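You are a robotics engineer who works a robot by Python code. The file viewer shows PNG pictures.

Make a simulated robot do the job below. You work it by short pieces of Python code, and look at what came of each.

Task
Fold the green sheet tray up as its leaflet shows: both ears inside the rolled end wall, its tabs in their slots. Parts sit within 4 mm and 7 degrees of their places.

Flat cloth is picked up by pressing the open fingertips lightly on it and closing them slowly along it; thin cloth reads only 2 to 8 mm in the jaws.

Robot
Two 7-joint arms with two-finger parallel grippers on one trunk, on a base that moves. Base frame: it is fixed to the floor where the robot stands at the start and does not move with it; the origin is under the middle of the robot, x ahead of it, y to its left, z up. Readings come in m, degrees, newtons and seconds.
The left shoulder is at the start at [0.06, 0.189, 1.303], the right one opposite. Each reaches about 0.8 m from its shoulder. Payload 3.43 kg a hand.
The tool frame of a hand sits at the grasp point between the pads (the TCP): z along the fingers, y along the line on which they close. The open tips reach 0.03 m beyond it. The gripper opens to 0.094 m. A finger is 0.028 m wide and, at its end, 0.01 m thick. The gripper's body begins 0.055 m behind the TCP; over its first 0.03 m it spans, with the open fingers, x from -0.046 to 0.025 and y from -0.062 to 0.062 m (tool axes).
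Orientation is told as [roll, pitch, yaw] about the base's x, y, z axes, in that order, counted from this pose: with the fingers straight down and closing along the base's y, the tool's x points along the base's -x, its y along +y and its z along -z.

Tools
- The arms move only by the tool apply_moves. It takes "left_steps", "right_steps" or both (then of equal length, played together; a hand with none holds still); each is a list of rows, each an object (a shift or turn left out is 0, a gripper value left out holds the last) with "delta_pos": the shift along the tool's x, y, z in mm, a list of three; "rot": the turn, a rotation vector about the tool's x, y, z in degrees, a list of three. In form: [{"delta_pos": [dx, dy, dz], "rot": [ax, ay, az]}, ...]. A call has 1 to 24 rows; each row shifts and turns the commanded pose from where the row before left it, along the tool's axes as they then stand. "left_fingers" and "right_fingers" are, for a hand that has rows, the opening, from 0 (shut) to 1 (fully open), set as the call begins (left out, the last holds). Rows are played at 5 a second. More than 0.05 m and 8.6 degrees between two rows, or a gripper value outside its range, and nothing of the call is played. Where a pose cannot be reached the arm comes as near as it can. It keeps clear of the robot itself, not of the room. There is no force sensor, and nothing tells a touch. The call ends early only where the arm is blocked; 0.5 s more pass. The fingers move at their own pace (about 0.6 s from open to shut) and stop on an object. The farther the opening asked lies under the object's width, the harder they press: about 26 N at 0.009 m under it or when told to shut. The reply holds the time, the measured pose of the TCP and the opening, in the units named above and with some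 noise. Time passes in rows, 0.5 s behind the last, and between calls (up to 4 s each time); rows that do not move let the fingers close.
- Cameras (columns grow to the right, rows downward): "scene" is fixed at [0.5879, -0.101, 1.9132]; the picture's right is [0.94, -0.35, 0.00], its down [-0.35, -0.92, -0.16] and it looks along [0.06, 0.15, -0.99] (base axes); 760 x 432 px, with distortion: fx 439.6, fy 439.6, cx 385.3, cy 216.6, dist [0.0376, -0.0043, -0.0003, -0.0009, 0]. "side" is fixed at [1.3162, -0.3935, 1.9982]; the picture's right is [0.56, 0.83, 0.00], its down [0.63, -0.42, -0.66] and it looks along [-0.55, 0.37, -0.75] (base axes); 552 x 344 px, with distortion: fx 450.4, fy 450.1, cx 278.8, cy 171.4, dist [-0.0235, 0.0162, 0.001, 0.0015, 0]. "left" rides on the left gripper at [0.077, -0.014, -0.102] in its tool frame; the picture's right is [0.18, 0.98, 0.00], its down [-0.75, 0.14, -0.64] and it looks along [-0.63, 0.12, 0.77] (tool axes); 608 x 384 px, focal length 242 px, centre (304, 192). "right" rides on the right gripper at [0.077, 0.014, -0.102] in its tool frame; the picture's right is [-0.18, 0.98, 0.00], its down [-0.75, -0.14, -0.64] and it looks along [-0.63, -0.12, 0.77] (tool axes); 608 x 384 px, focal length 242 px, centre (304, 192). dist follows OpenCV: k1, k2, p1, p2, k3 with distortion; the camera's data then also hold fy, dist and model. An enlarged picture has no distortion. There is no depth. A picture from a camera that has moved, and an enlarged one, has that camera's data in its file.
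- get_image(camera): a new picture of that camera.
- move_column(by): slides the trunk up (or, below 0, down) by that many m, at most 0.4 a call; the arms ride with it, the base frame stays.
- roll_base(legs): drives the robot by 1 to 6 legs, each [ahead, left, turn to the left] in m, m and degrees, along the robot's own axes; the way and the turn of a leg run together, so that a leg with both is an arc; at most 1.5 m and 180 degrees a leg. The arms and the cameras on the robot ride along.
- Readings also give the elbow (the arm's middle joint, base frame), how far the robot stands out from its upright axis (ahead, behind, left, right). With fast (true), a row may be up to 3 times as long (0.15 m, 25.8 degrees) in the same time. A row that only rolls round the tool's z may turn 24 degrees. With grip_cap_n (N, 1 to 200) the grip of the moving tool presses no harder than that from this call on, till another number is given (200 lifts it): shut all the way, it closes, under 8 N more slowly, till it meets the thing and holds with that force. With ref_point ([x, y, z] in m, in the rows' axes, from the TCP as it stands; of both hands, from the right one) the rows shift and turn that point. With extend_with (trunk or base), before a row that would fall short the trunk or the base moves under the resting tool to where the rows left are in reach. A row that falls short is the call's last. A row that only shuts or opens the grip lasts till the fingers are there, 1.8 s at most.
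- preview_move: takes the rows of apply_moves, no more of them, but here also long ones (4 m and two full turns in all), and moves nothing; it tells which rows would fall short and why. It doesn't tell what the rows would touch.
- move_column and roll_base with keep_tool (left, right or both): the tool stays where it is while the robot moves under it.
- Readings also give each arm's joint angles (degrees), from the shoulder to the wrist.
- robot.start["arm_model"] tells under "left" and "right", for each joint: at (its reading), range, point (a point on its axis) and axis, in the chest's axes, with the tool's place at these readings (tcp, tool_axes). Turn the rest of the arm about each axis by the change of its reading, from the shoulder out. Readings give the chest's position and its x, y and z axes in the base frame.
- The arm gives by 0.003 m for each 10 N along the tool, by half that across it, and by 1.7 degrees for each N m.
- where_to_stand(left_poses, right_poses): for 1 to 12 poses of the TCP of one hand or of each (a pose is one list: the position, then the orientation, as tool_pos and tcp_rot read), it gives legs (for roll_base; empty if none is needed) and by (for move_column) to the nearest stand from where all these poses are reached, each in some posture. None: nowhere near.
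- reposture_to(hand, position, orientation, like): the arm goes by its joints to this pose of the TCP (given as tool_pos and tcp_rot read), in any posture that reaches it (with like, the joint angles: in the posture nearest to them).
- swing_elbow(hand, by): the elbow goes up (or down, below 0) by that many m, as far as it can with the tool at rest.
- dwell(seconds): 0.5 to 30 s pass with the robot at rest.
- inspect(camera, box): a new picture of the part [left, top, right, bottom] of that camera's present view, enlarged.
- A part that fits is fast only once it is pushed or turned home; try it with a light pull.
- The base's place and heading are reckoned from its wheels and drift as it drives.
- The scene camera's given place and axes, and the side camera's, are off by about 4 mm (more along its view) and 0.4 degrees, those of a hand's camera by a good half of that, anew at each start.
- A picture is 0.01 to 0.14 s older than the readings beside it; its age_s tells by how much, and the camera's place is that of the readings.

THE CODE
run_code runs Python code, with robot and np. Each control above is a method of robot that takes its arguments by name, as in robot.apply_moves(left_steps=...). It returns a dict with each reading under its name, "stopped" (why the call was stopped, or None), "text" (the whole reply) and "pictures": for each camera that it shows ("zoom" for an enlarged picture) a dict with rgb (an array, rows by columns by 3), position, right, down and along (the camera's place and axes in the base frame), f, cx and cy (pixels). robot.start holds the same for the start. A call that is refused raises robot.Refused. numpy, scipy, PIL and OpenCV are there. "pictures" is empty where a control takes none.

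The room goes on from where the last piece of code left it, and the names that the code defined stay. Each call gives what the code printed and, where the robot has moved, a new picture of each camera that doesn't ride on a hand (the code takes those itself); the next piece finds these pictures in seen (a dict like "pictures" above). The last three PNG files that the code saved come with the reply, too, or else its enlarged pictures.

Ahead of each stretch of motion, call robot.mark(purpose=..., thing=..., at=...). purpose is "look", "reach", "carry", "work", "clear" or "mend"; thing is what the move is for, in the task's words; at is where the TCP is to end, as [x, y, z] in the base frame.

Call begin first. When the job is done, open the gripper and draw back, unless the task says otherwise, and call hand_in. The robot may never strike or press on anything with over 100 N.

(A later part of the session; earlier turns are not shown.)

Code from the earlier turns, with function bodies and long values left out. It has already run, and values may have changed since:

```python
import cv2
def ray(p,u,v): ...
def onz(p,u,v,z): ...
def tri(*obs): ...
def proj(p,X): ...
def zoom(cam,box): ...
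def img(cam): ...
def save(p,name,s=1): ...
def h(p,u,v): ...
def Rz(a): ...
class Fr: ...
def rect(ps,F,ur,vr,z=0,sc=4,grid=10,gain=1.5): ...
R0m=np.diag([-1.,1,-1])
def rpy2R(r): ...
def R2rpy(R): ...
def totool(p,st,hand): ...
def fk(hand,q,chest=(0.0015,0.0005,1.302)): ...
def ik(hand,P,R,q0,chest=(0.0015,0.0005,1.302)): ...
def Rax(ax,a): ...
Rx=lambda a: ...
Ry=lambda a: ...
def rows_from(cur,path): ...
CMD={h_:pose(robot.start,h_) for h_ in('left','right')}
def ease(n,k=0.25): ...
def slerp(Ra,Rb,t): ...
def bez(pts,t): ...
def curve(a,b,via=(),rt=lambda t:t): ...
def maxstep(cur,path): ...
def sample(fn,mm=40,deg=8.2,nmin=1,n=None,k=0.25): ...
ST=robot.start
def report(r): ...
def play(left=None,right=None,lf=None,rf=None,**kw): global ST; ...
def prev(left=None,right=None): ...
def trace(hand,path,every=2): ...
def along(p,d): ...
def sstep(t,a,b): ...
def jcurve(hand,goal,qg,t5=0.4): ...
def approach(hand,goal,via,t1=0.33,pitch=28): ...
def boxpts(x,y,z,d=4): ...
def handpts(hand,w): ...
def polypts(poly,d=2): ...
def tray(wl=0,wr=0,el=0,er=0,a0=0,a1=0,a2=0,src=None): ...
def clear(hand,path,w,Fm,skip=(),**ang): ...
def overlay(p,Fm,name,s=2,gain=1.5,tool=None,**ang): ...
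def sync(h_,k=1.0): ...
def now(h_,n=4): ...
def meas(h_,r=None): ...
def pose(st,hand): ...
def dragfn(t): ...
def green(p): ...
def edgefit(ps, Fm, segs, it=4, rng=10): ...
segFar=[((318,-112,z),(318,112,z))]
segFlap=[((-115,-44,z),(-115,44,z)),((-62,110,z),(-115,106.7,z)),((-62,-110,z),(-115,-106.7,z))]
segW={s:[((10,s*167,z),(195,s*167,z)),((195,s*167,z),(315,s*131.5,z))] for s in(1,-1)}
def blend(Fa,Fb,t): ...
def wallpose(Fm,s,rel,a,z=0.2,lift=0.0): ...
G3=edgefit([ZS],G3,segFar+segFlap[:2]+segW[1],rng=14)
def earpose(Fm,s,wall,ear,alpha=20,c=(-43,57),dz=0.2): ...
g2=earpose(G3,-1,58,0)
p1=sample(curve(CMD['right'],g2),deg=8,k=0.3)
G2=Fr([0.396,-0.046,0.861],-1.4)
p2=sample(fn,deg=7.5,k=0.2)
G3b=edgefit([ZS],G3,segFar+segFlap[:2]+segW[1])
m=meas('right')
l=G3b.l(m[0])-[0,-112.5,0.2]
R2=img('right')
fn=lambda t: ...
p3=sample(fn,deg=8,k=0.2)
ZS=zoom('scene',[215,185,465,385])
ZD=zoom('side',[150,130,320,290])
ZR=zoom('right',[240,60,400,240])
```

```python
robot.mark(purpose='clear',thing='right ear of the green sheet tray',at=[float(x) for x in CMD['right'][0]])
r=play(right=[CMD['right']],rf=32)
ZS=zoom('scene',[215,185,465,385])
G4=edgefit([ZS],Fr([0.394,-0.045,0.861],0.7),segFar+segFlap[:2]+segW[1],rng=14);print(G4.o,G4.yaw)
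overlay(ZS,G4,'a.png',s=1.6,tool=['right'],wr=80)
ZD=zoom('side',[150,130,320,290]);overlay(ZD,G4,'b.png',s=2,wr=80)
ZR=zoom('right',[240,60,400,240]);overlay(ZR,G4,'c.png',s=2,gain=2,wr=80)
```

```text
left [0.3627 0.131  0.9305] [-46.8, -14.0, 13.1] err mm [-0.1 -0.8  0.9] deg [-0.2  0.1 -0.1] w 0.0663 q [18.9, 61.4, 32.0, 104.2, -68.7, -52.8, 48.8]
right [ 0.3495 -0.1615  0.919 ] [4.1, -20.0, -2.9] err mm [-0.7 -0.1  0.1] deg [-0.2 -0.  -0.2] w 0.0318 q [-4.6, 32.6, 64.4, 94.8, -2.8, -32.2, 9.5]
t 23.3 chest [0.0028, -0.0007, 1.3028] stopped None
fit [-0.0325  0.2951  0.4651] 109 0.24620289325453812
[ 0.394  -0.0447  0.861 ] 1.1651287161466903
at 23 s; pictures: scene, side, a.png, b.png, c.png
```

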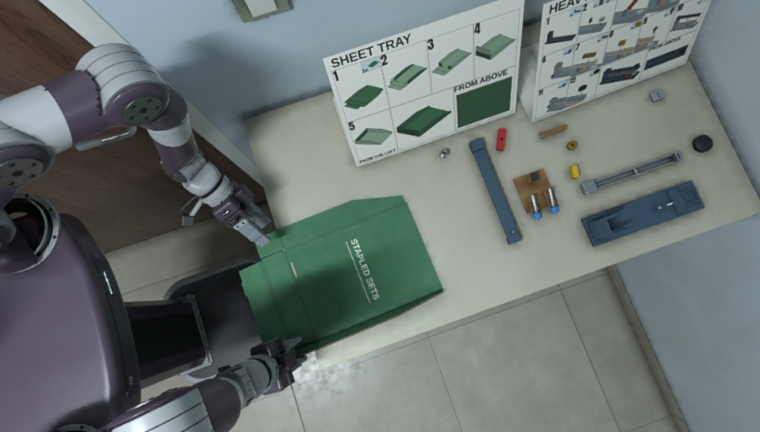

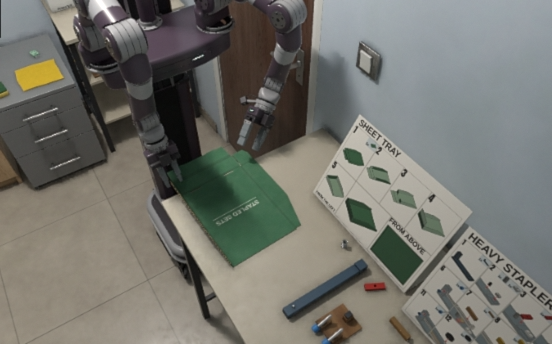

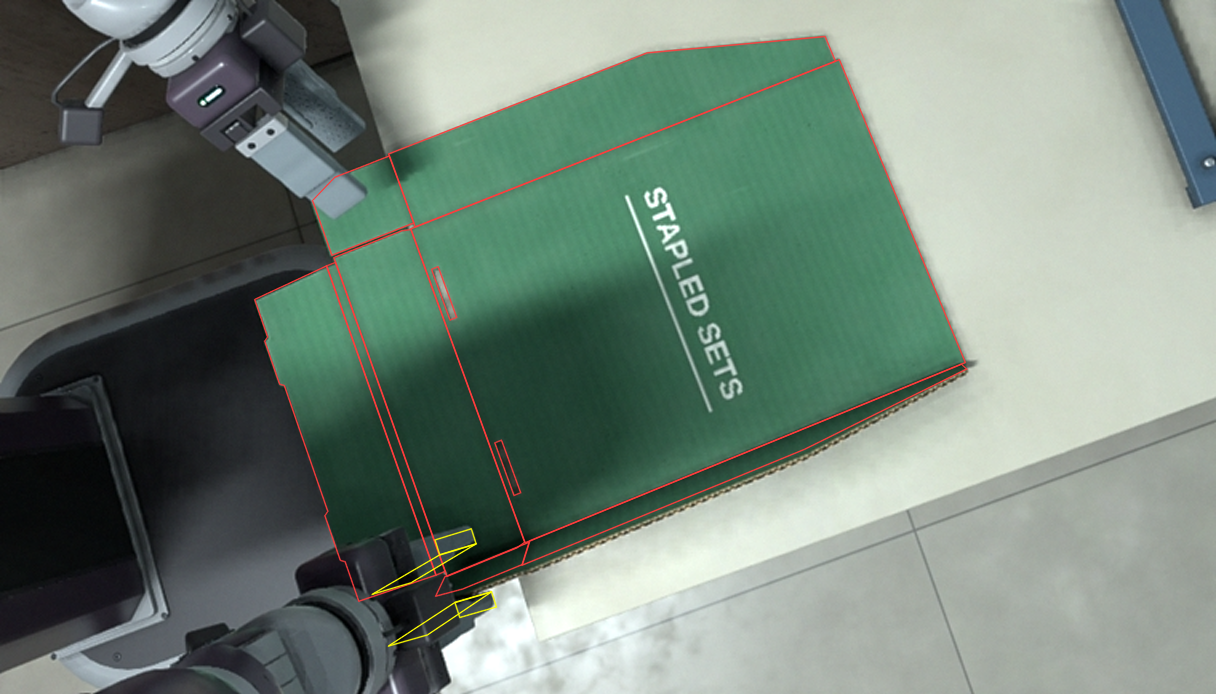

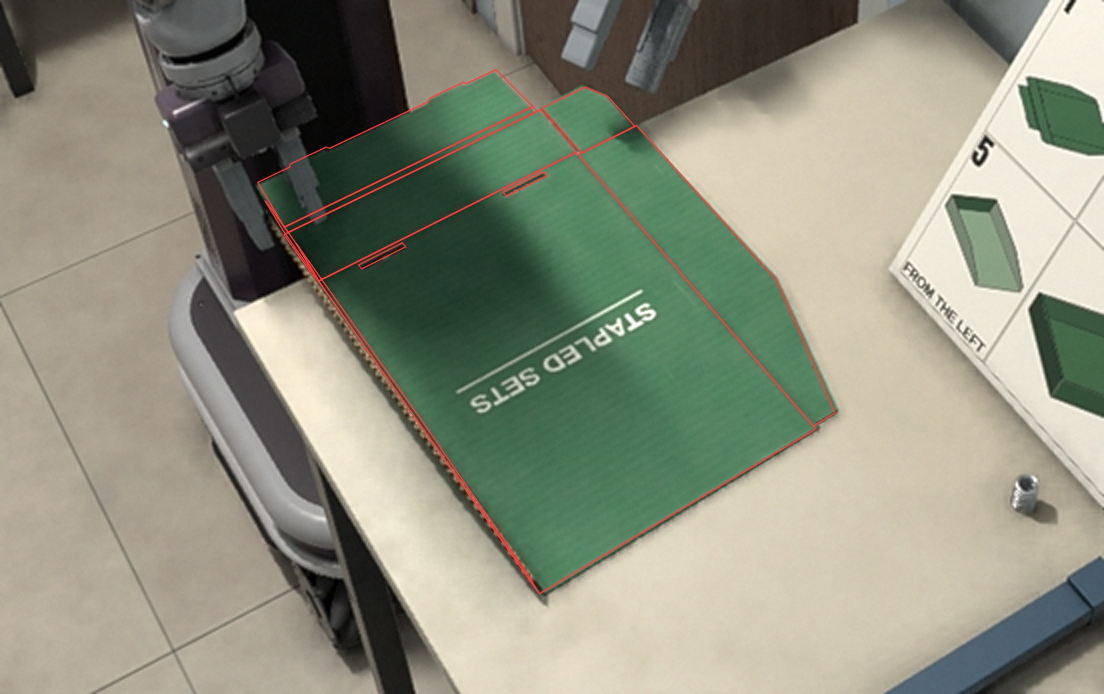

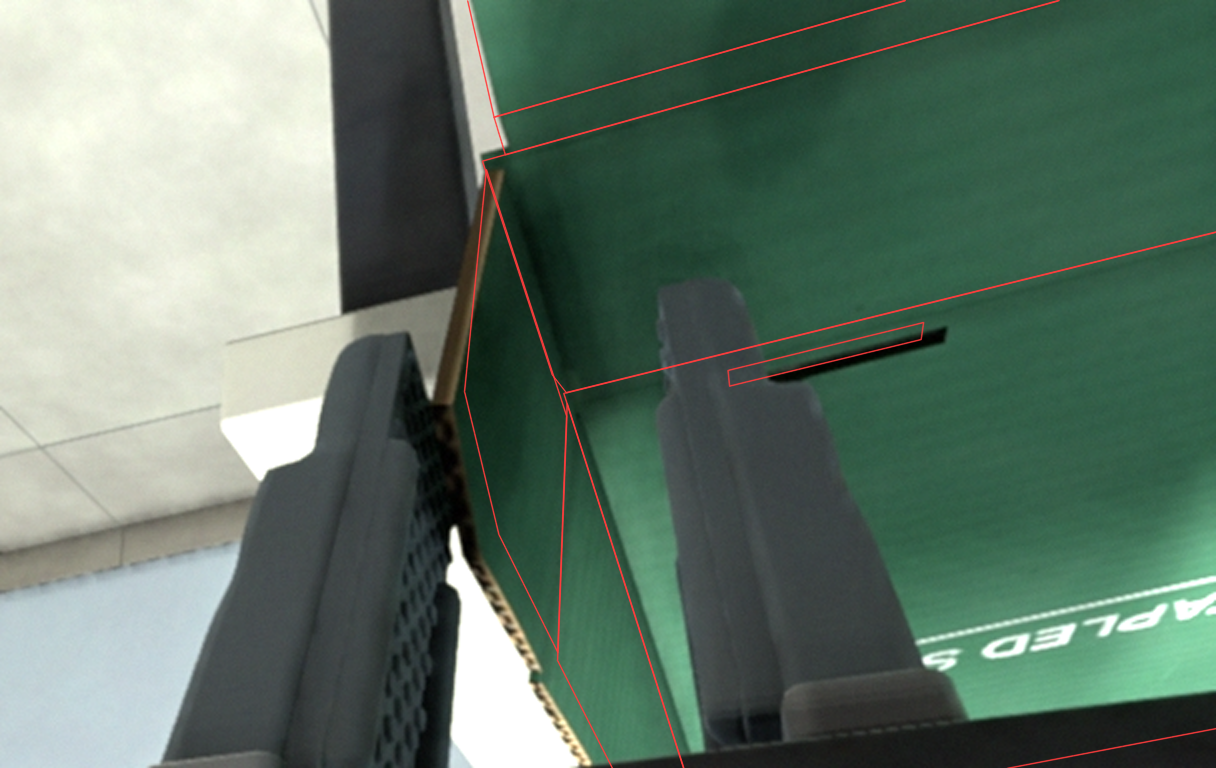

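```python
sync('left',0.8);sync('right',0.5)
gL=earpose(G4,1,0,0,c=(-42,57),dz=0.3);preL=along(gL,[0,0,-10])
print(G4.l(CMD['left'][0]))
fL=curve(CMD['left'],preL,via=[G4.w([-42,205,45]),G4.w([-50,203,5])],rt=lambda t:t**1.3)
pL=sample(fL,deg=7,k=0.3);print(len(pL))
dense=sample(fL,n=50);clear('left',dense,50,G4,wr=74)
trace('left',pL,1)
waitR=(np.array([0.365,-0.262,0.975]),Rx(24)@Ry(-16)@R0m)
fR=curve(CMD['right'],waitR,via=[along(CMD['right'],[0,0,-75])[0]],rt=lambda t:t**2)
pR=sample(fR,n=len(pL),k=0.3);clear('right',sample(fR,n=40),32,G4,wr=74);trace('right',pR,2)
G5=Fr([0.396,-0.046,0.861],0)
fnL=lambda t:earpose(blend(G4,G5,t),1,147*t,0,c=(-42,57),dz=0.3+3.0*t*t)
pW=sample(fnL,deg=8.3,k=0.12);print(len(pW))
prev(pL+pW[2::3]+[pW[-1]],pR)
```

```text
[-27.6296 176.467   69.3376]
10
left {'f+/earL': (17.6, 21), 'f+/table': (20.6, 15), 'f-/earL': (25.2, 39), 'body/table': (27.5, 49)}
left 0 [ 20.  69.  20. 111. -69. -54.  46.] 0.0 0.0 tcp [0.361 0.134 0.927] wr [0.294 0.274 1.062] el [0.35  0.295 1.328]
left 1 [ 23.  73.  16. 111. -72. -55.  47.] 0.0 0.0 tcp [0.358 0.14  0.921] wr [0.29  0.285 1.05 ] el [0.348 0.309 1.315]
left 2 [ 27.  78.  15. 107. -79. -57.  50.] 0.0 0.0 tcp [0.353 0.147 0.91 ] wr [0.285 0.3   1.028] el [0.34  0.328 1.294]
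left 3 [ 30.  83.  15. 102. -85. -59.  55.] 0.0 0.0 tcp [0.349 0.151 0.899] wr [0.28  0.314 1.003] el [0.331 0.343 1.269]
left 4 [ 32.  88.  14.  96. -91. -63.  60.] 0.0 0.0 tcp [0.346 0.152 0.888] wr [0.277 0.324 0.975] el [0.321 0.352 1.242]
left 5 [ 34.  93.  14.  89. -96. -68.  65.] 0.0 0.0 tcp [0.344 0.151 0.879] wr [0.274 0.331 0.946] el [0.31  0.356 1.215]
left 6 [  35.   99.   14.   82. -100.  -74.   70.] 0.0 0.0 tcp [0.343 0.147 0.87 ] wr [0.272 0.333 0.916] el [0.3   0.353 1.186]
left 7 [  34.  104.   14.   74. -102.  -81.   75.] 0.0 0.0 tcp [0.344 0.141 0.865] wr [0.271 0.331 0.888] el [0.291 0.345 1.16 ]
left 8 [  34.  108.   14.   69. -102.  -85.   79.] 0.0 0.0 tcp [0.344 0.136 0.862] wr [0.271 0.327 0.87 ] el [0.285 0.337 1.142]
left 9 [  33.  109.   15.   66. -102.  -88.   80.] 0.0 0.0 tcp [0.345 0.133 0.861] wr [0.271 0.324 0.861] el [0.281 0.331 1.134]
right {'f+/earR': (22.1, 0), 'f+/outer': (27.9, 0), 'f+/strip': (28.7, 0), 'f-/wallR': (28.7, 0), 'f-/earR': (4.8, 1)}
right 0 [ -4.  53.  31. 118.  -3. -43.   9.] 0.0 0.0 tcp [ 0.348 -0.162  0.924] wr [ 0.277 -0.173  1.117] el [ 0.349 -0.168  1.38 ]
right 2 [ -1.  58.  16. 132.  -5. -46.   8.] 0.0 0.0 tcp [ 0.341 -0.169  0.948] wr [ 0.271 -0.185  1.14 ] el [ 0.357 -0.182  1.399]
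right 4 [  8.  54.  15. 135. -16. -43.   8.] 0.0 0.0 tcp [ 0.341 -0.189  0.968] wr [ 0.274 -0.218  1.16 ] el [ 0.348 -0.227  1.422]
right 6 [ 20.  52.  14. 131. -36. -35.  16.] 0.0 0.0 tcp [ 0.349 -0.22   0.977] wr [ 0.286 -0.272  1.165] el [ 0.328 -0.287  1.434]
right 8 [ 30.  53.  13. 122. -67. -30.  38.] 0.0 0.0 tcp [ 0.362 -0.254  0.976] wr [ 0.304 -0.329  1.158] el [ 0.31  -0.333  1.43 ]
right 9 [ 32.  54.  14. 120. -75. -30.  45.] 0.0 0.0 tcp [ 0.365 -0.262  0.975] wr [ 0.309 -0.342  1.155] el [ 0.306 -0.341  1.428]
20
every row is in reach
at 23 s; pictures: scene, side
```

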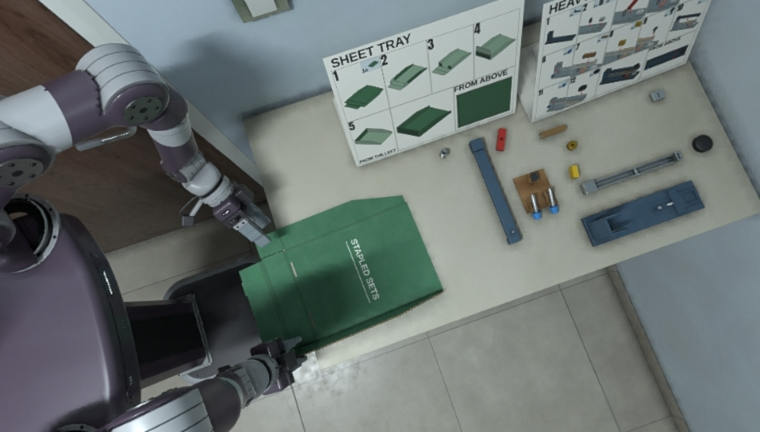

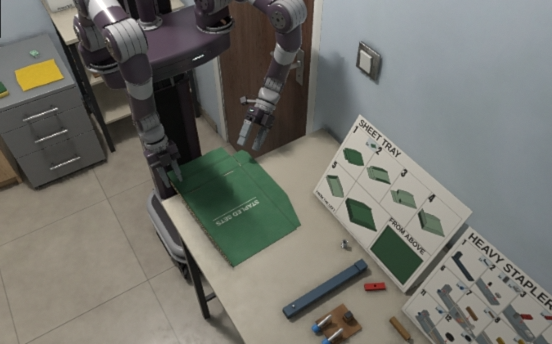

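```python
Za=zoom('scene',[40,0,290,200]);Zb=zoom('side',[230,0,350,140])
def dots(p,X,name,s=2,gain=1.5):
    im=cv2.resize(np.clip(p['rgb']*float(gain),0,255).astype(np.uint8),None,fx=s,fy=s,interpolation=cv2.INTER_CUBIC)
    for q in (proj(p,X)+.5)*s-.5: cv2.circle(im,(int(q[0]),int(q[1])),2,(255,0,0),-1)
    save(im,name)
q=ST['left_joint angles'];E=fk('left',q,ST['chest position'])[2][3];hd=np.radians(q[0]);ax=np.array([-np.sin(hd),np.cos(hd),0]);rd=np.array([np.cos(hd),np.sin(hd),0])
X=[E+ax*sg*0.05+0.05*(np.cos(t)*rd+np.sin(t)*np.array([0,0,1])) for sg in(1,-1) for t in np.linspace(0,6.28,24)]
dots(Za,X,'a.png',1.6);dots(Zb,X,'b.png',2)
```

```text
at 23 s; pictures: a.png, b.png
```

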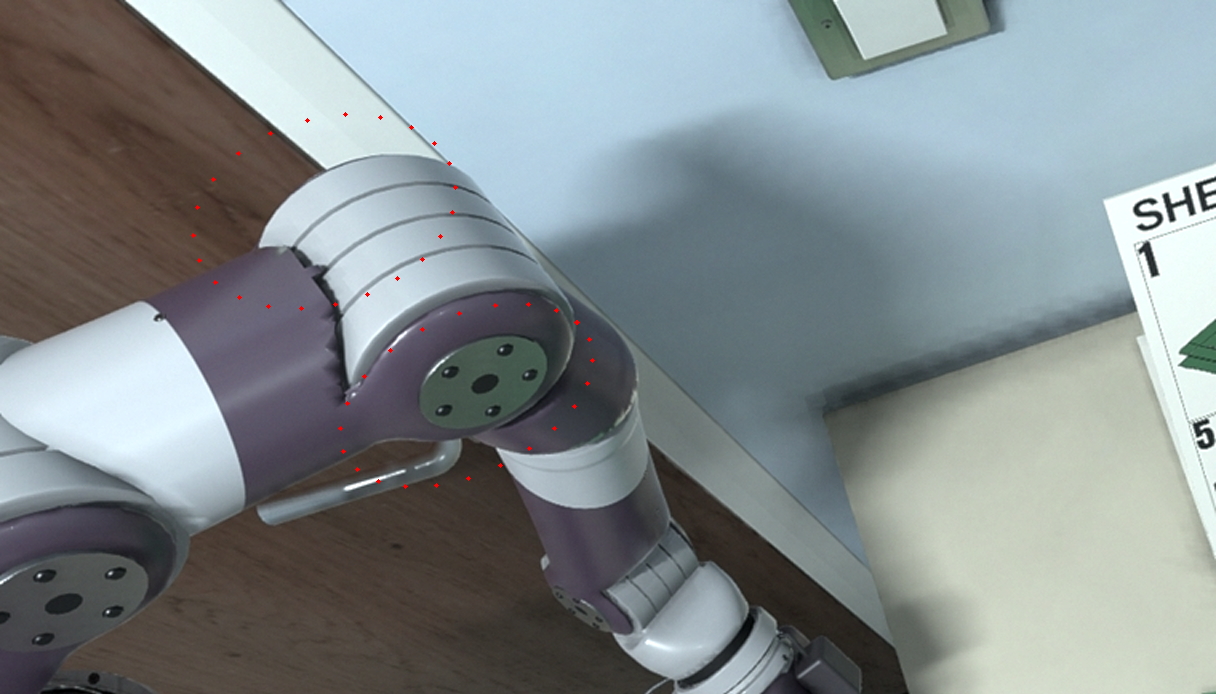

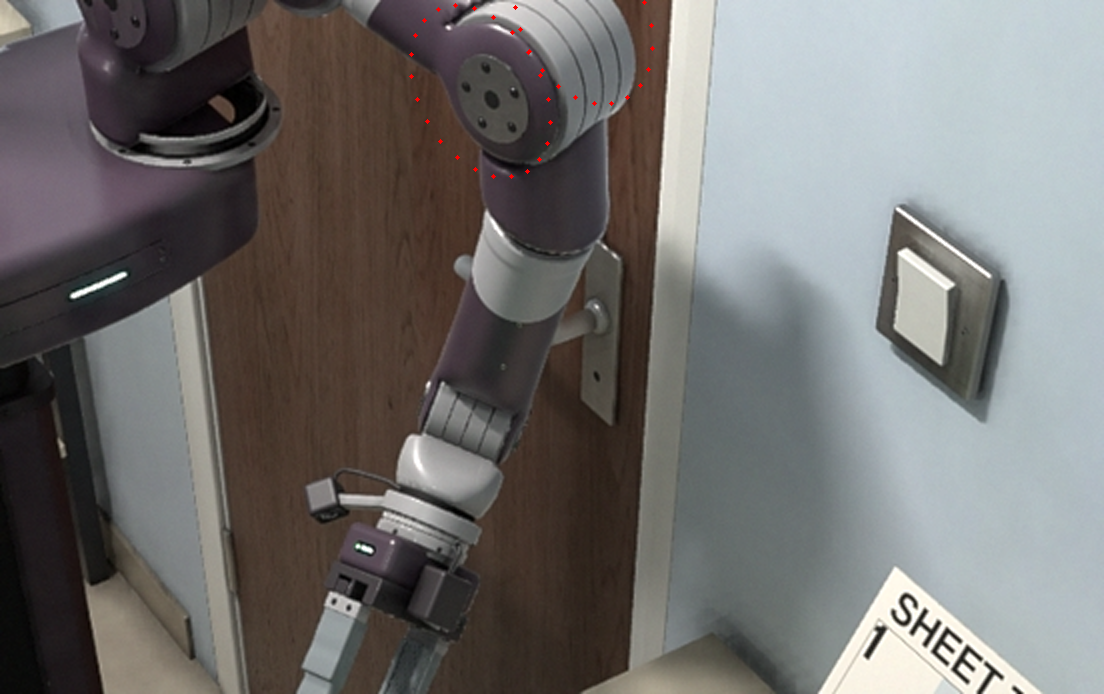

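```python
def hs(p,u,v,s): return ray(p,(u+.5)/s-.5,(v+.5)/s-.5)
def vert(a,b):
    (o1,d1),(o2,d2)=a,b;t=np.linalg.solve(np.c_[d1[:2],-d2[:2]],(o2-o1)[:2]);return (o1+t[0]*d1)[:2]
print('door/frame',vert(hs(Za,125,0,1.6),hs(Zb,655,250,2)),'frame/wall',vert(hs(Za,284,0,1.6),hs(Zb,697,250,2)),'mid',vert(hs(Za,228,0,1.6),hs(Zb,690,250,2)))
print('handle bend',tri((Za,452/1.6,455/1.6),(Zb,553/2,335/2)),'end',tri((Za,266/1.6,517/1.6),(Zb,462/2,266/2)))
preL=along(gL,[0,0,-4])
fL=curve(CMD['left'],preL,via=[G4.w([-40,188,40]),G4.w([-45,186,8])],rt=lambda t:t**1.4)
pL=sample(fL,deg=7.5,k=0.3);print(len(pL))
clear('left',sample(fL,n=50),54,G4,wr=74);trace('left',pL,1)
```

```text
door/frame [0.2854 0.4278] frame/wall [0.335  0.4239] mid [0.3106 0.4381]
handle bend (array([0.2099, 0.3946, 1.0177]), [np.float64(2.7), np.float64(2.7)]) end (array([0.0899, 0.3967, 1.0104]), [np.float64(0.7), np.float64(0.7)])
10
left {'f+/earL': (7.5, 19), 'f+/table': (17.6, 14), 'f+/wallL': (21.8, 19), 'f-/earL': (27.5, 39), 'body/table': (25.2, 38)}
left 0 [ 20.  69.  20. 111. -68. -54.  46.] 0.0 0.0 tcp [0.361 0.132 0.927] wr [0.294 0.271 1.062] el [0.351 0.292 1.328]
left 1 [ 21.  73.  17. 111. -70. -55.  46.] 0.0 0.0 tcp [0.358 0.135 0.919] wr [0.291 0.278 1.05 ] el [0.351 0.302 1.315]
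left 2 [ 24.  78.  15. 108. -75. -57.  49.] 0.0 0.0 tcp [0.355 0.137 0.909] wr [0.287 0.288 1.029] el [0.346 0.315 1.294]
left 3 [ 27.  82.  15. 103. -81. -60.  53.] 0.0 0.0 tcp [0.352 0.138 0.898] wr [0.283 0.299 1.005] el [0.339 0.328 1.27 ]
left 4 [ 29.  87.  14.  98. -87. -63.  58.] 0.0 0.0 tcp [0.349 0.138 0.888] wr [0.28  0.309 0.978] el [0.33  0.337 1.244]
left 5 [ 31.  93.  14.  91. -92. -68.  63.] 0.0 0.0 tcp [0.348 0.137 0.879] wr [0.277 0.316 0.949] el [0.32  0.342 1.217]
left 6 [ 32.  98.  14.  83. -97. -74.  69.] 0.0 0.0 tcp [0.347 0.135 0.871] wr [0.275 0.321 0.919] el [0.309 0.342 1.189]
left 7 [ 32. 104.  14.  76. -99. -81.  74.] 0.0 0.0 tcp [0.347 0.132 0.865] wr [0.274 0.322 0.89 ] el [0.297 0.337 1.162]
left 8 [  32.  108.   14.   70. -100.  -86.   78.] 0.0 0.0 tcp [0.347 0.129 0.862] wr [0.273 0.32  0.871] el [0.289 0.33  1.143]
left 9 [  32.  109.   14.   66. -100.  -88.   80.] 0.0 0.0 tcp [0.347 0.128 0.861] wr [0.273 0.319 0.861] el [0.285 0.326 1.134]
at 23 s; pictures: none, as the robot has not moved
```

```python
pR=sample(fR,n=len(pL),k=0.3)
robot.mark(purpose='reach',thing='left ear of the green sheet tray',at=[float(x) for x in preL[0]])
r=play(pL,pR,lf=58,rf=32)
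ZS=zoom('scene',[215,170,465,370])
G4b=edgefit([ZS],G4,segFar+segFlap+segW[1]);print(G4b.o,G4b.yaw)
overlay(ZS,G4b,'a.png',s=1.6,tool=['left'],wr=74)
ZD=zoom('side',[150,130,320,290]);overlay(ZD,G4b,'b.png',s=2,wr=74)
ZL=zoom('left',[220,60,400,240]);overlay(ZL,G4b,'c.png',s=2,gain=2,wr=74,tool=['left'])
```

```text
left [0.3467 0.1275 0.8621] [-90.1, 0.0, 20.9] err mm [-0.4 -0.1  0.8] deg [-0.1 -0.1 -0.3] w 0.0581 q [31.6, 107.9, 17.4, 64.4, -100.6, -88.3, 80.4]
right [ 0.3652 -0.2634  0.9748] [24.7, -14.4, -6.7] err mm [ 0.2 -1.4 -0.2] deg [-0.   0.1 -0.1] w 0.0318 q [31.8, 43.5, 31.1, 108.7, -80.6, -28.9, 51.5]
t 25.9 chest [0.0026, -0.001, 1.3028] stopped None
fit [-0.2861  0.1613 -0.0091] 117 0.2548264389009579
[ 0.3937 -0.0445  0.861 ] 1.156035821199518
at 26 s; pictures: scene, side, a.png, b.png, c.png
```

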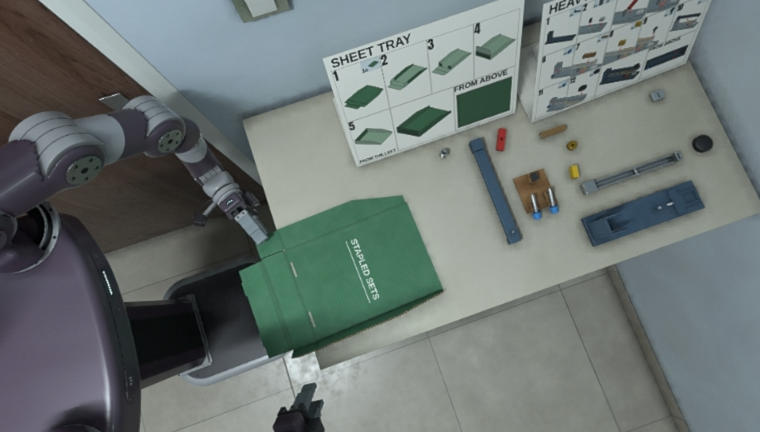

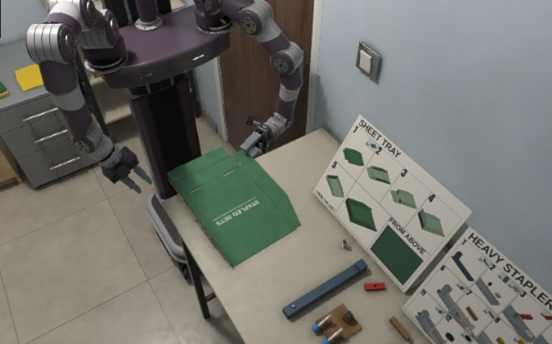

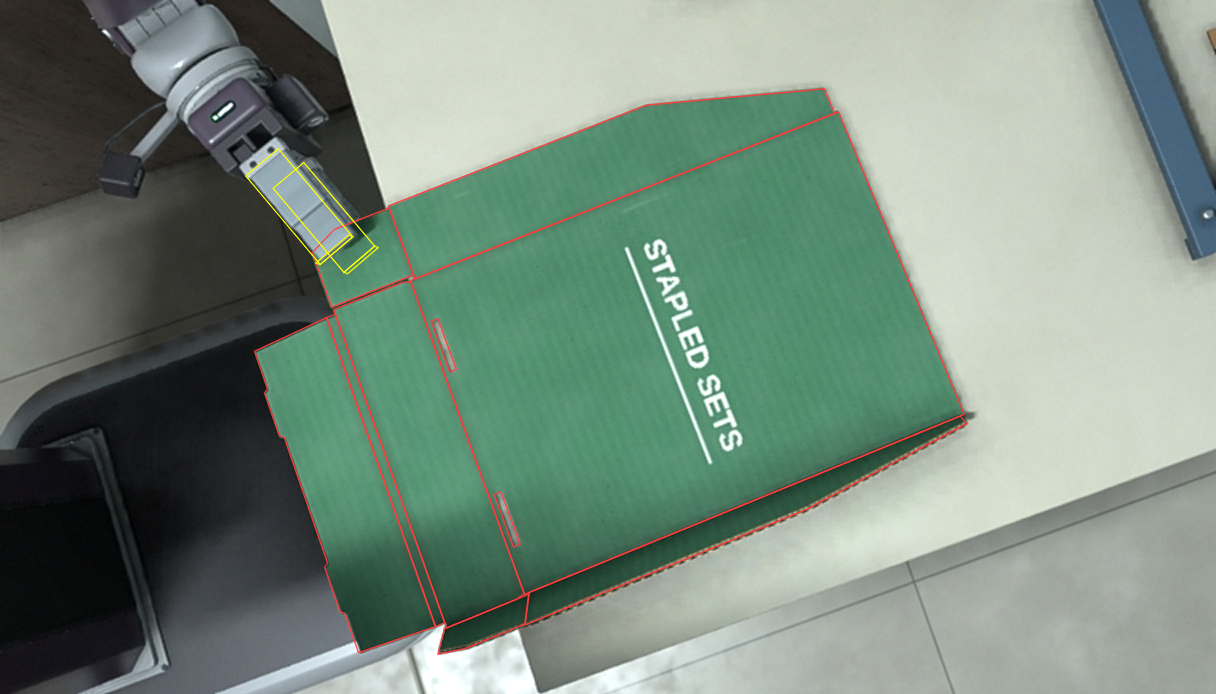

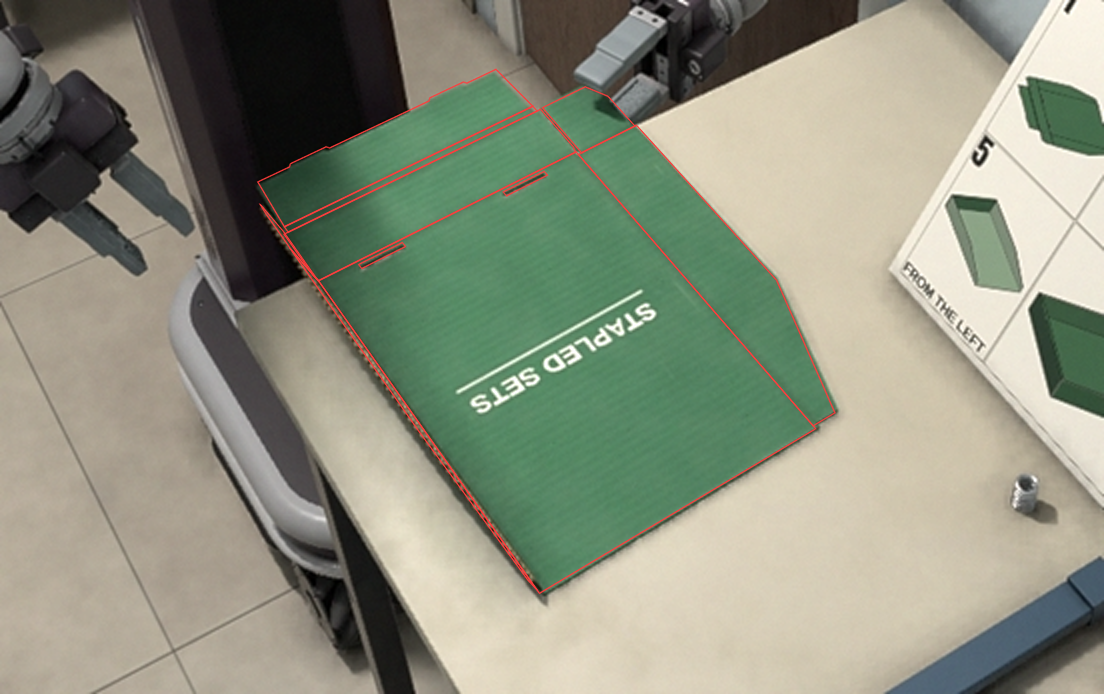

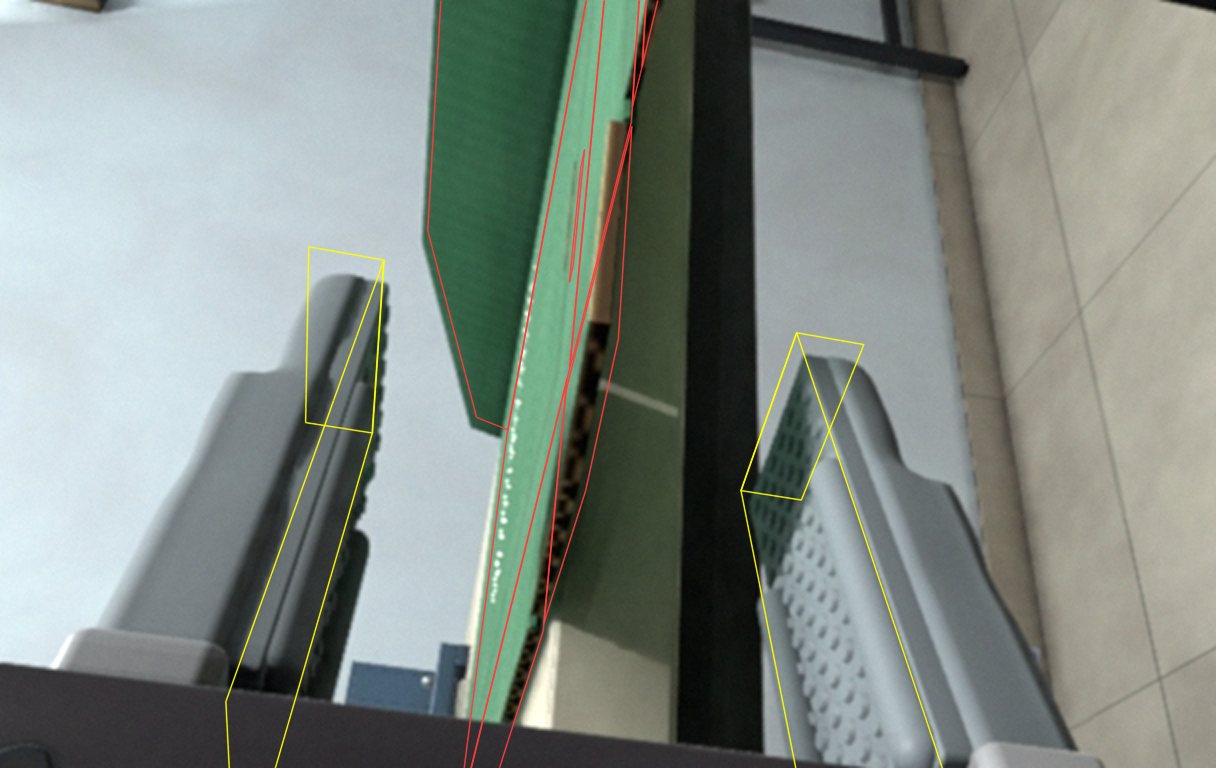

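```python
gL=earpose(G4b,1,0,0,c=(-41.5,57),dz=0.0)
robot.mark(purpose='reach',thing='left ear of the green sheet tray',at=[float(x) for x in gL[0]])
r=play(left=[gL,gL],lf=0)
print(G4b.l(meas('left')[0]))
ZL=zoom('left',[220,60,400,240]);overlay(ZL,G4b,'c.png',s=2,gain=2,wr=74,tool=['left'])
ZS=zoom('scene',[215,170,465,370])
G4c=edgefit([ZS],G4b,segFar+segFlap+segW[1]);print(G4c.o,G4c.yaw)
G5=Fr([0.400,-0.046,0.861],0)
fnL=lambda t:earpose(blend(G4c,G5,t),1,151*t,0,c=(-41.5,57),dz=0.3+4.0*t*t)
pW=sample(fnL,deg=8.2,k=0.12);print(len(pW));prev(left=pW);trace('left',pW,4)
clear('left',pW[-1:],3,G5,skip=['earL'],wl=151,wr=73)
```

```text
left [0.3488 0.1262 0.8616] [-90.1, 0.0, 20.9] err mm [0.1 2.2 0.6] deg [-0.  -0.1 -0.2] w 0.0018 q [30.7, 107.9, 17.4, 64.3, -99.6, -88.5, 80.4]
right [ 0.3647 -0.2613  0.9737] [24.7, -14.5, -6.7] err mm [-0.3  0.7 -1.3] deg [-0.  0. -0.] w 0.0318 q [31.7, 43.5, 31.2, 108.6, -80.5, -28.9, 51.4]
t 26.5 chest [0.0018, 0.0005, 1.3021] stopped None
[-41.3951 171.6568   0.5635]
fit [ 0.1164 -0.1821 -0.0263] 117 0.2576129725436392
[ 0.3938 -0.0447  0.861 ] 1.1297278492316598
21
every row is in reach
left 0 [ 30. 106.  16.  69. -99. -86.  78.] 0.0 0.0 tcp [0.349 0.124 0.864] wr [0.275 0.315 0.873] el [0.292 0.325 1.145]
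left 4 [ 22.  84.  16. 103. -75. -63.  52.] 0.0 0.0 tcp [0.351 0.115 0.892] wr [0.279 0.277 0.994] el [0.346 0.304 1.257]
left 8 [ -3.  68.  15. 122. -29. -53.  32.] 0.0 0.0 tcp [0.353 0.092 0.913] wr [0.282 0.177 1.086] el [0.369 0.171 1.344]
left 12 [-33.  62.  14. 119.  29. -32.   6.] 0.0 0.0 tcp [0.355 0.062 0.92 ] wr [0.285 0.044 1.112] el [0.314 0.024 1.382]
left 16 [-50.  72.  13.  94. 111. -42. -68.] 0.0 0.0 tcp [0.357 0.033 0.91 ] wr [ 0.288 -0.083  1.064] el [ 0.26  -0.05   1.334]
left 20 [-56.  89.  14.  62. 129. -72. -93.] 0.0 0.0 tcp [0.359 0.017 0.893] wr [ 0.288 -0.152  0.986] el [ 0.23  -0.065  1.238]
left {'f+/base': (29.1, 0), 'f+/wallL': (22.2, 0), 'f+/outer': (18.2, 0), 'f+/strip': (21.3, 0), 'f+/flap': (25.3, 0), 'f+/table': (26.1, 0), 'f-/base': (21.4, 0), 'f-/wallL': (21.4, 0), 'f-/outer': (6.8, 0), 'f-/strip': (12.1, 0), 'f-/flap': (15.3, 0), 'f-/table': (16.3, 0), 'body/outer': (9.7, 0), 'body/strip': (8.5, 0), 'body/flap': (4.8, 0)}
at 27 s; pictures: scene, side, c.png
```

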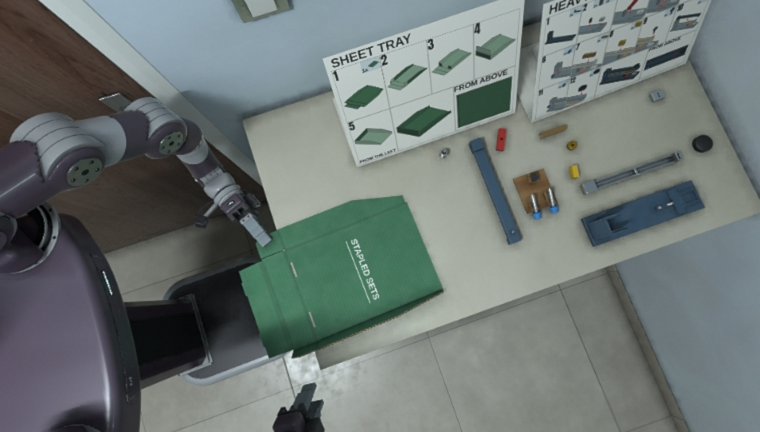

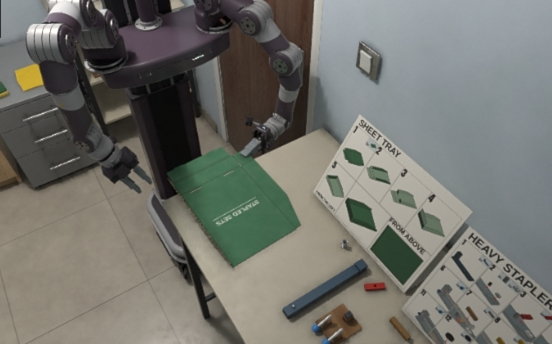

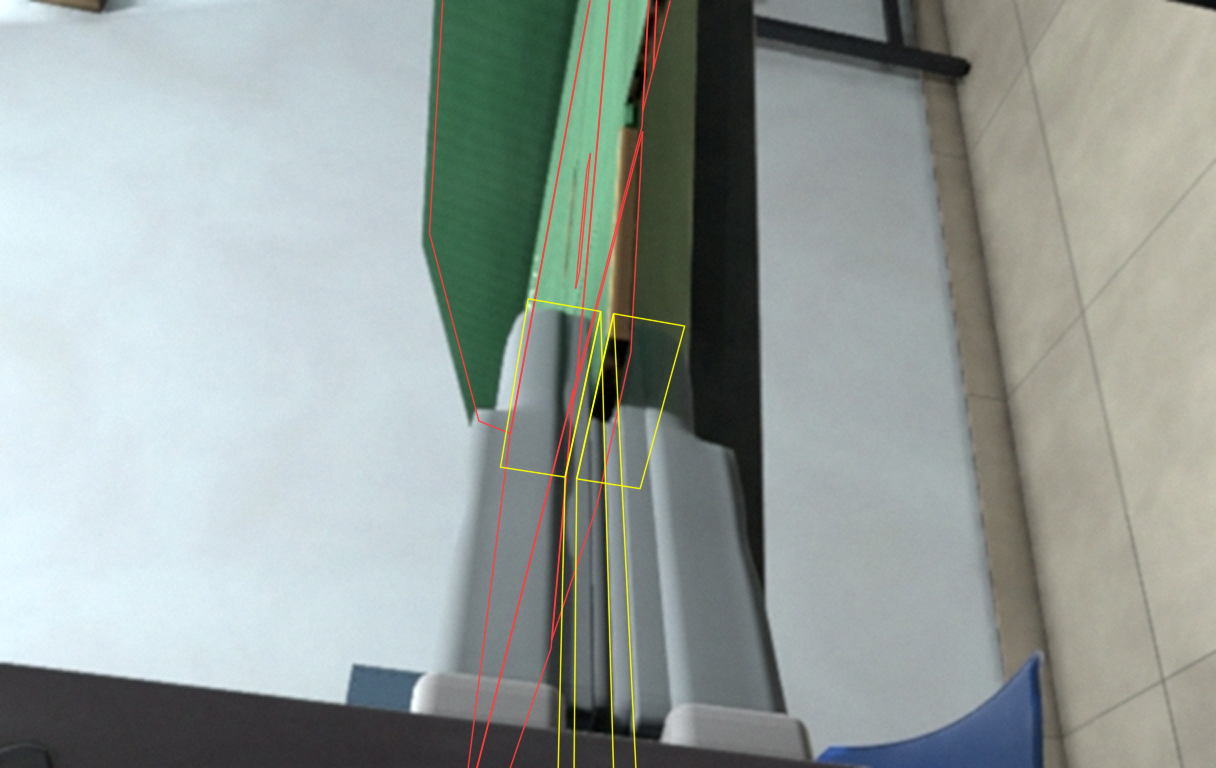

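```python
sync('left',0.6)
fnL=lambda t:earpose(blend(G4c,G5,t),1,151*t,0,c=(-41.5,58.3),dz=0.4+4.0*t*t)
pW=sample(fnL,deg=8.2,k=0.12)
robot.mark(purpose='work',thing='left side wall of the green sheet tray',at=[float(x) for x in pW[-1][0]])
r=play(left=pW)
ZS=zoom('scene',[215,170,465,370]);overlay(ZS,G5,'a.png',s=1.6,tool=['left'],wr=73,wl=148)
ZD=zoom('side',[150,130,320,290]);overlay(ZD,G5,'b.png',s=2,wr=73,wl=148)
L2=img('left');overlay(L2,G5,'c.png',s=2,gain=1.5,wr=73,wl=148)
```

```text
left [0.3554 0.0158 0.8975] [62.1, -10.0, -17.8] err mm [-3.1  0.3  3.8] deg [-0.4 -0.4 -0.3] w 0.0058 q [-56.6, 95.6, -3.6, 75.4, 128.0, -70.0, -89.9]
right [ 0.3634 -0.2623  0.9749] [24.7, -14.5, -6.7] err mm [-1.6 -0.3 -0.1] deg [-0.   0.1 -0.1] w 0.0318 q [31.6, 43.5, 31.2, 108.6, -80.4, -28.8, 51.5]
t 31.1 chest [0.0001, -0.0009, 1.3032] stopped None
at 31 s; pictures: scene, side, a.png, b.png, c.png
```

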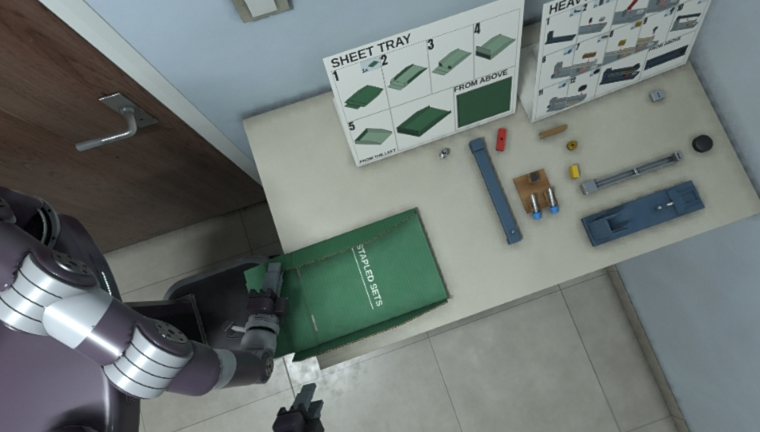

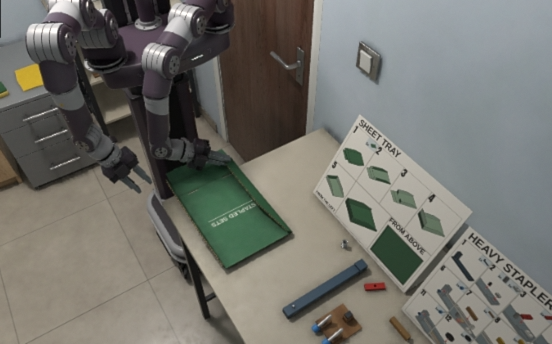

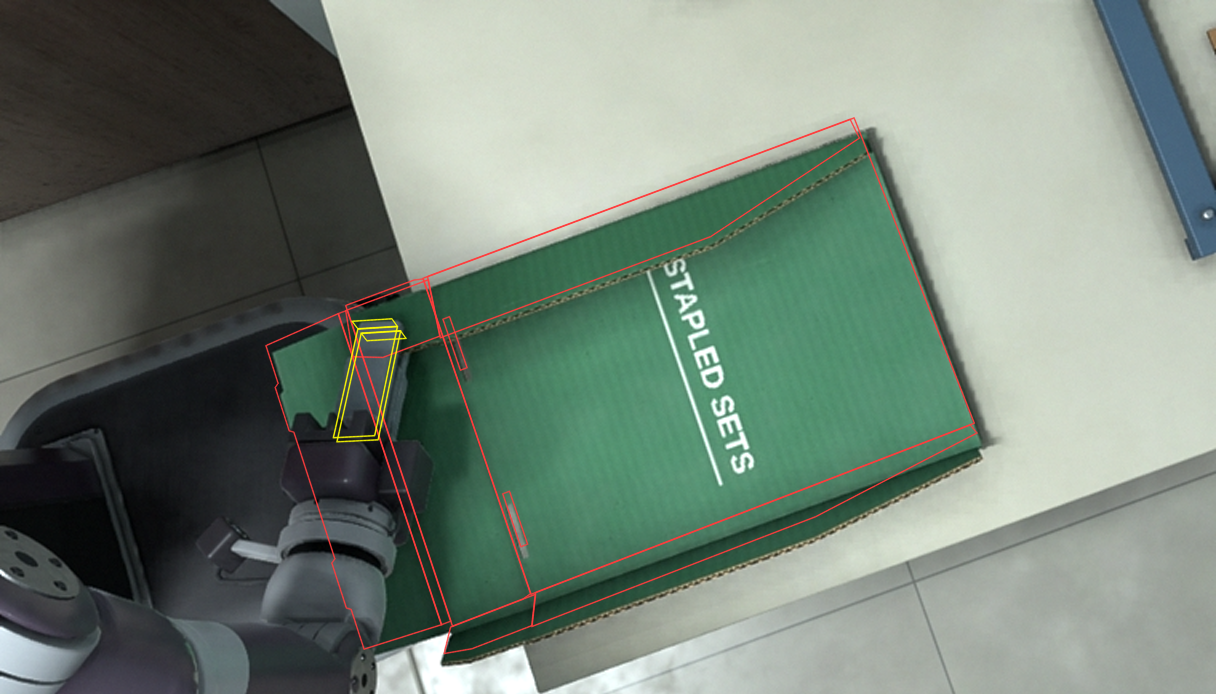

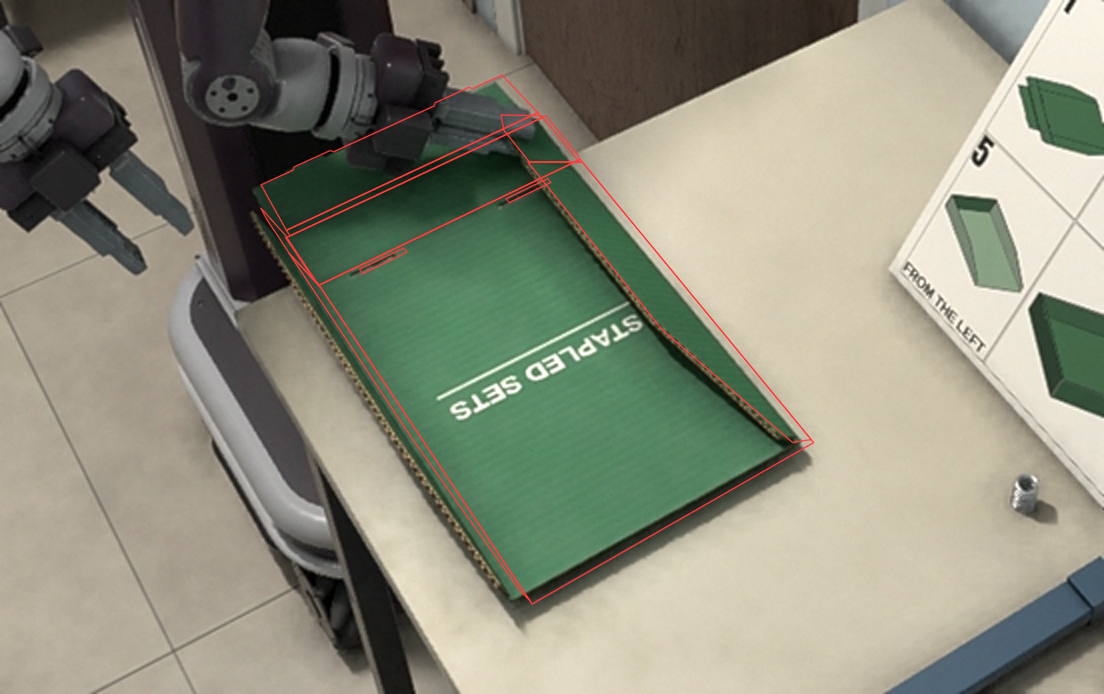

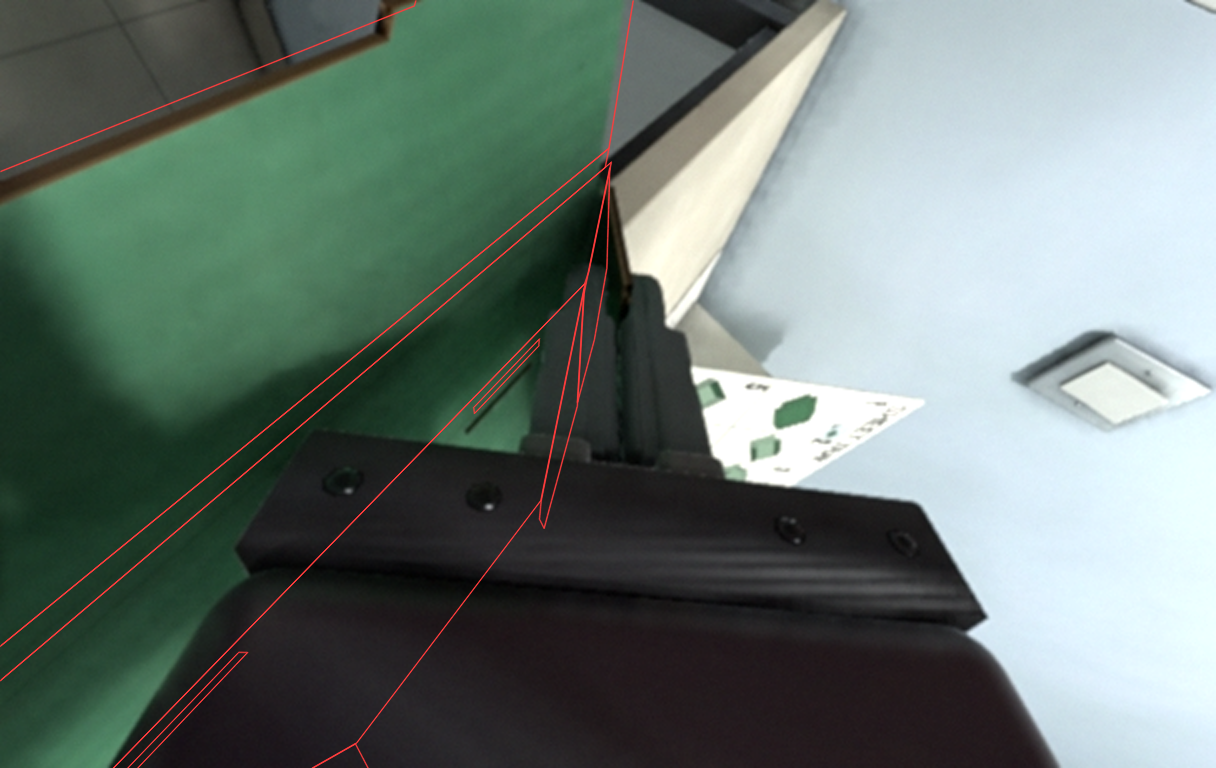

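```python
G6=Fr([0.446,-0.043,0.861],0)
fn=lambda t:earpose(blend(G5,G6,sstep(t,0.35,1)),1,151+(85-151)*t,0,c=(-41.5,58.3),dz=4.4-3.2*sstep(t,0,.7))
p3=sample(fn,deg=8,k=0.2);print(len(p3),maxstep(CMD['left'],p3));prev(left=p3)
robot.mark(purpose='work',thing='left side wall of the green sheet tray',at=[float(x) for x in p3[-1][0]])
r=play(left=p3)
robot.mark(purpose='clear',thing='left ear of the green sheet tray',at=[float(x) for x in p3[-1][0]])
r=play(left=[p3[-1]],lf=40)
ZS=zoom('scene',[235,170,485,370]);overlay(ZS,G6,'a.png',s=1.6,tool=['left'],wr=73,wl=74)
ZD=zoom('side',[150,130,330,300]);overlay(ZD,G6,'b.png',s=2,wr=73,wl=74)
L2=img('left');overlay(L2,G6,'c.png',s=2,gain=1.5,wr=73,wl=74)
```

```text
10 (np.float64(14.97824009988645), np.float64(7.7148266373950944))
every row is in reach
left [0.4025 0.0736 0.9206] [-5.6, -19.7, 2.0] err mm [-2.  -0.9  0.3] deg [-0.3  0.2  0.2] w 0.0017 q [-19.6, 52.4, 30.8, 103.5, 4.2, -27.2, 16.7]
right [ 0.3632 -0.2637  0.9748] [24.8, -14.4, -6.8] err mm [-1.8 -1.7 -0.2] deg [-0. -0. -0.] w 0.0318 q [31.8, 43.5, 31.3, 108.5, -80.4, -28.9, 51.2]
t 33.5 chest [0.0004, -0.0014, 1.3038] stopped None
left [0.4037 0.0731 0.9205] [-5.6, -19.6, 2.0] err mm [-0.8 -1.5  0.2] deg [-0.3  0.1  0.2] w 0.0398 q [-19.6, 52.5, 30.7, 103.3, 4.2, -27.1, 16.7]
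right [ 0.3632 -0.2638  0.9748] [24.8, -14.4, -6.7] err mm [-1.8 -1.8 -0.2] deg [-0.1 -0.  -0.1] w 0.0318 q [31.8, 43.5, 31.3, 108.5, -80.3, -28.9, 51.2]
t 34.1 chest [0.0003, -0.0014, 1.3038] stopped None
at 34 s; pictures: scene, side, a.png, b.png, c.png
```

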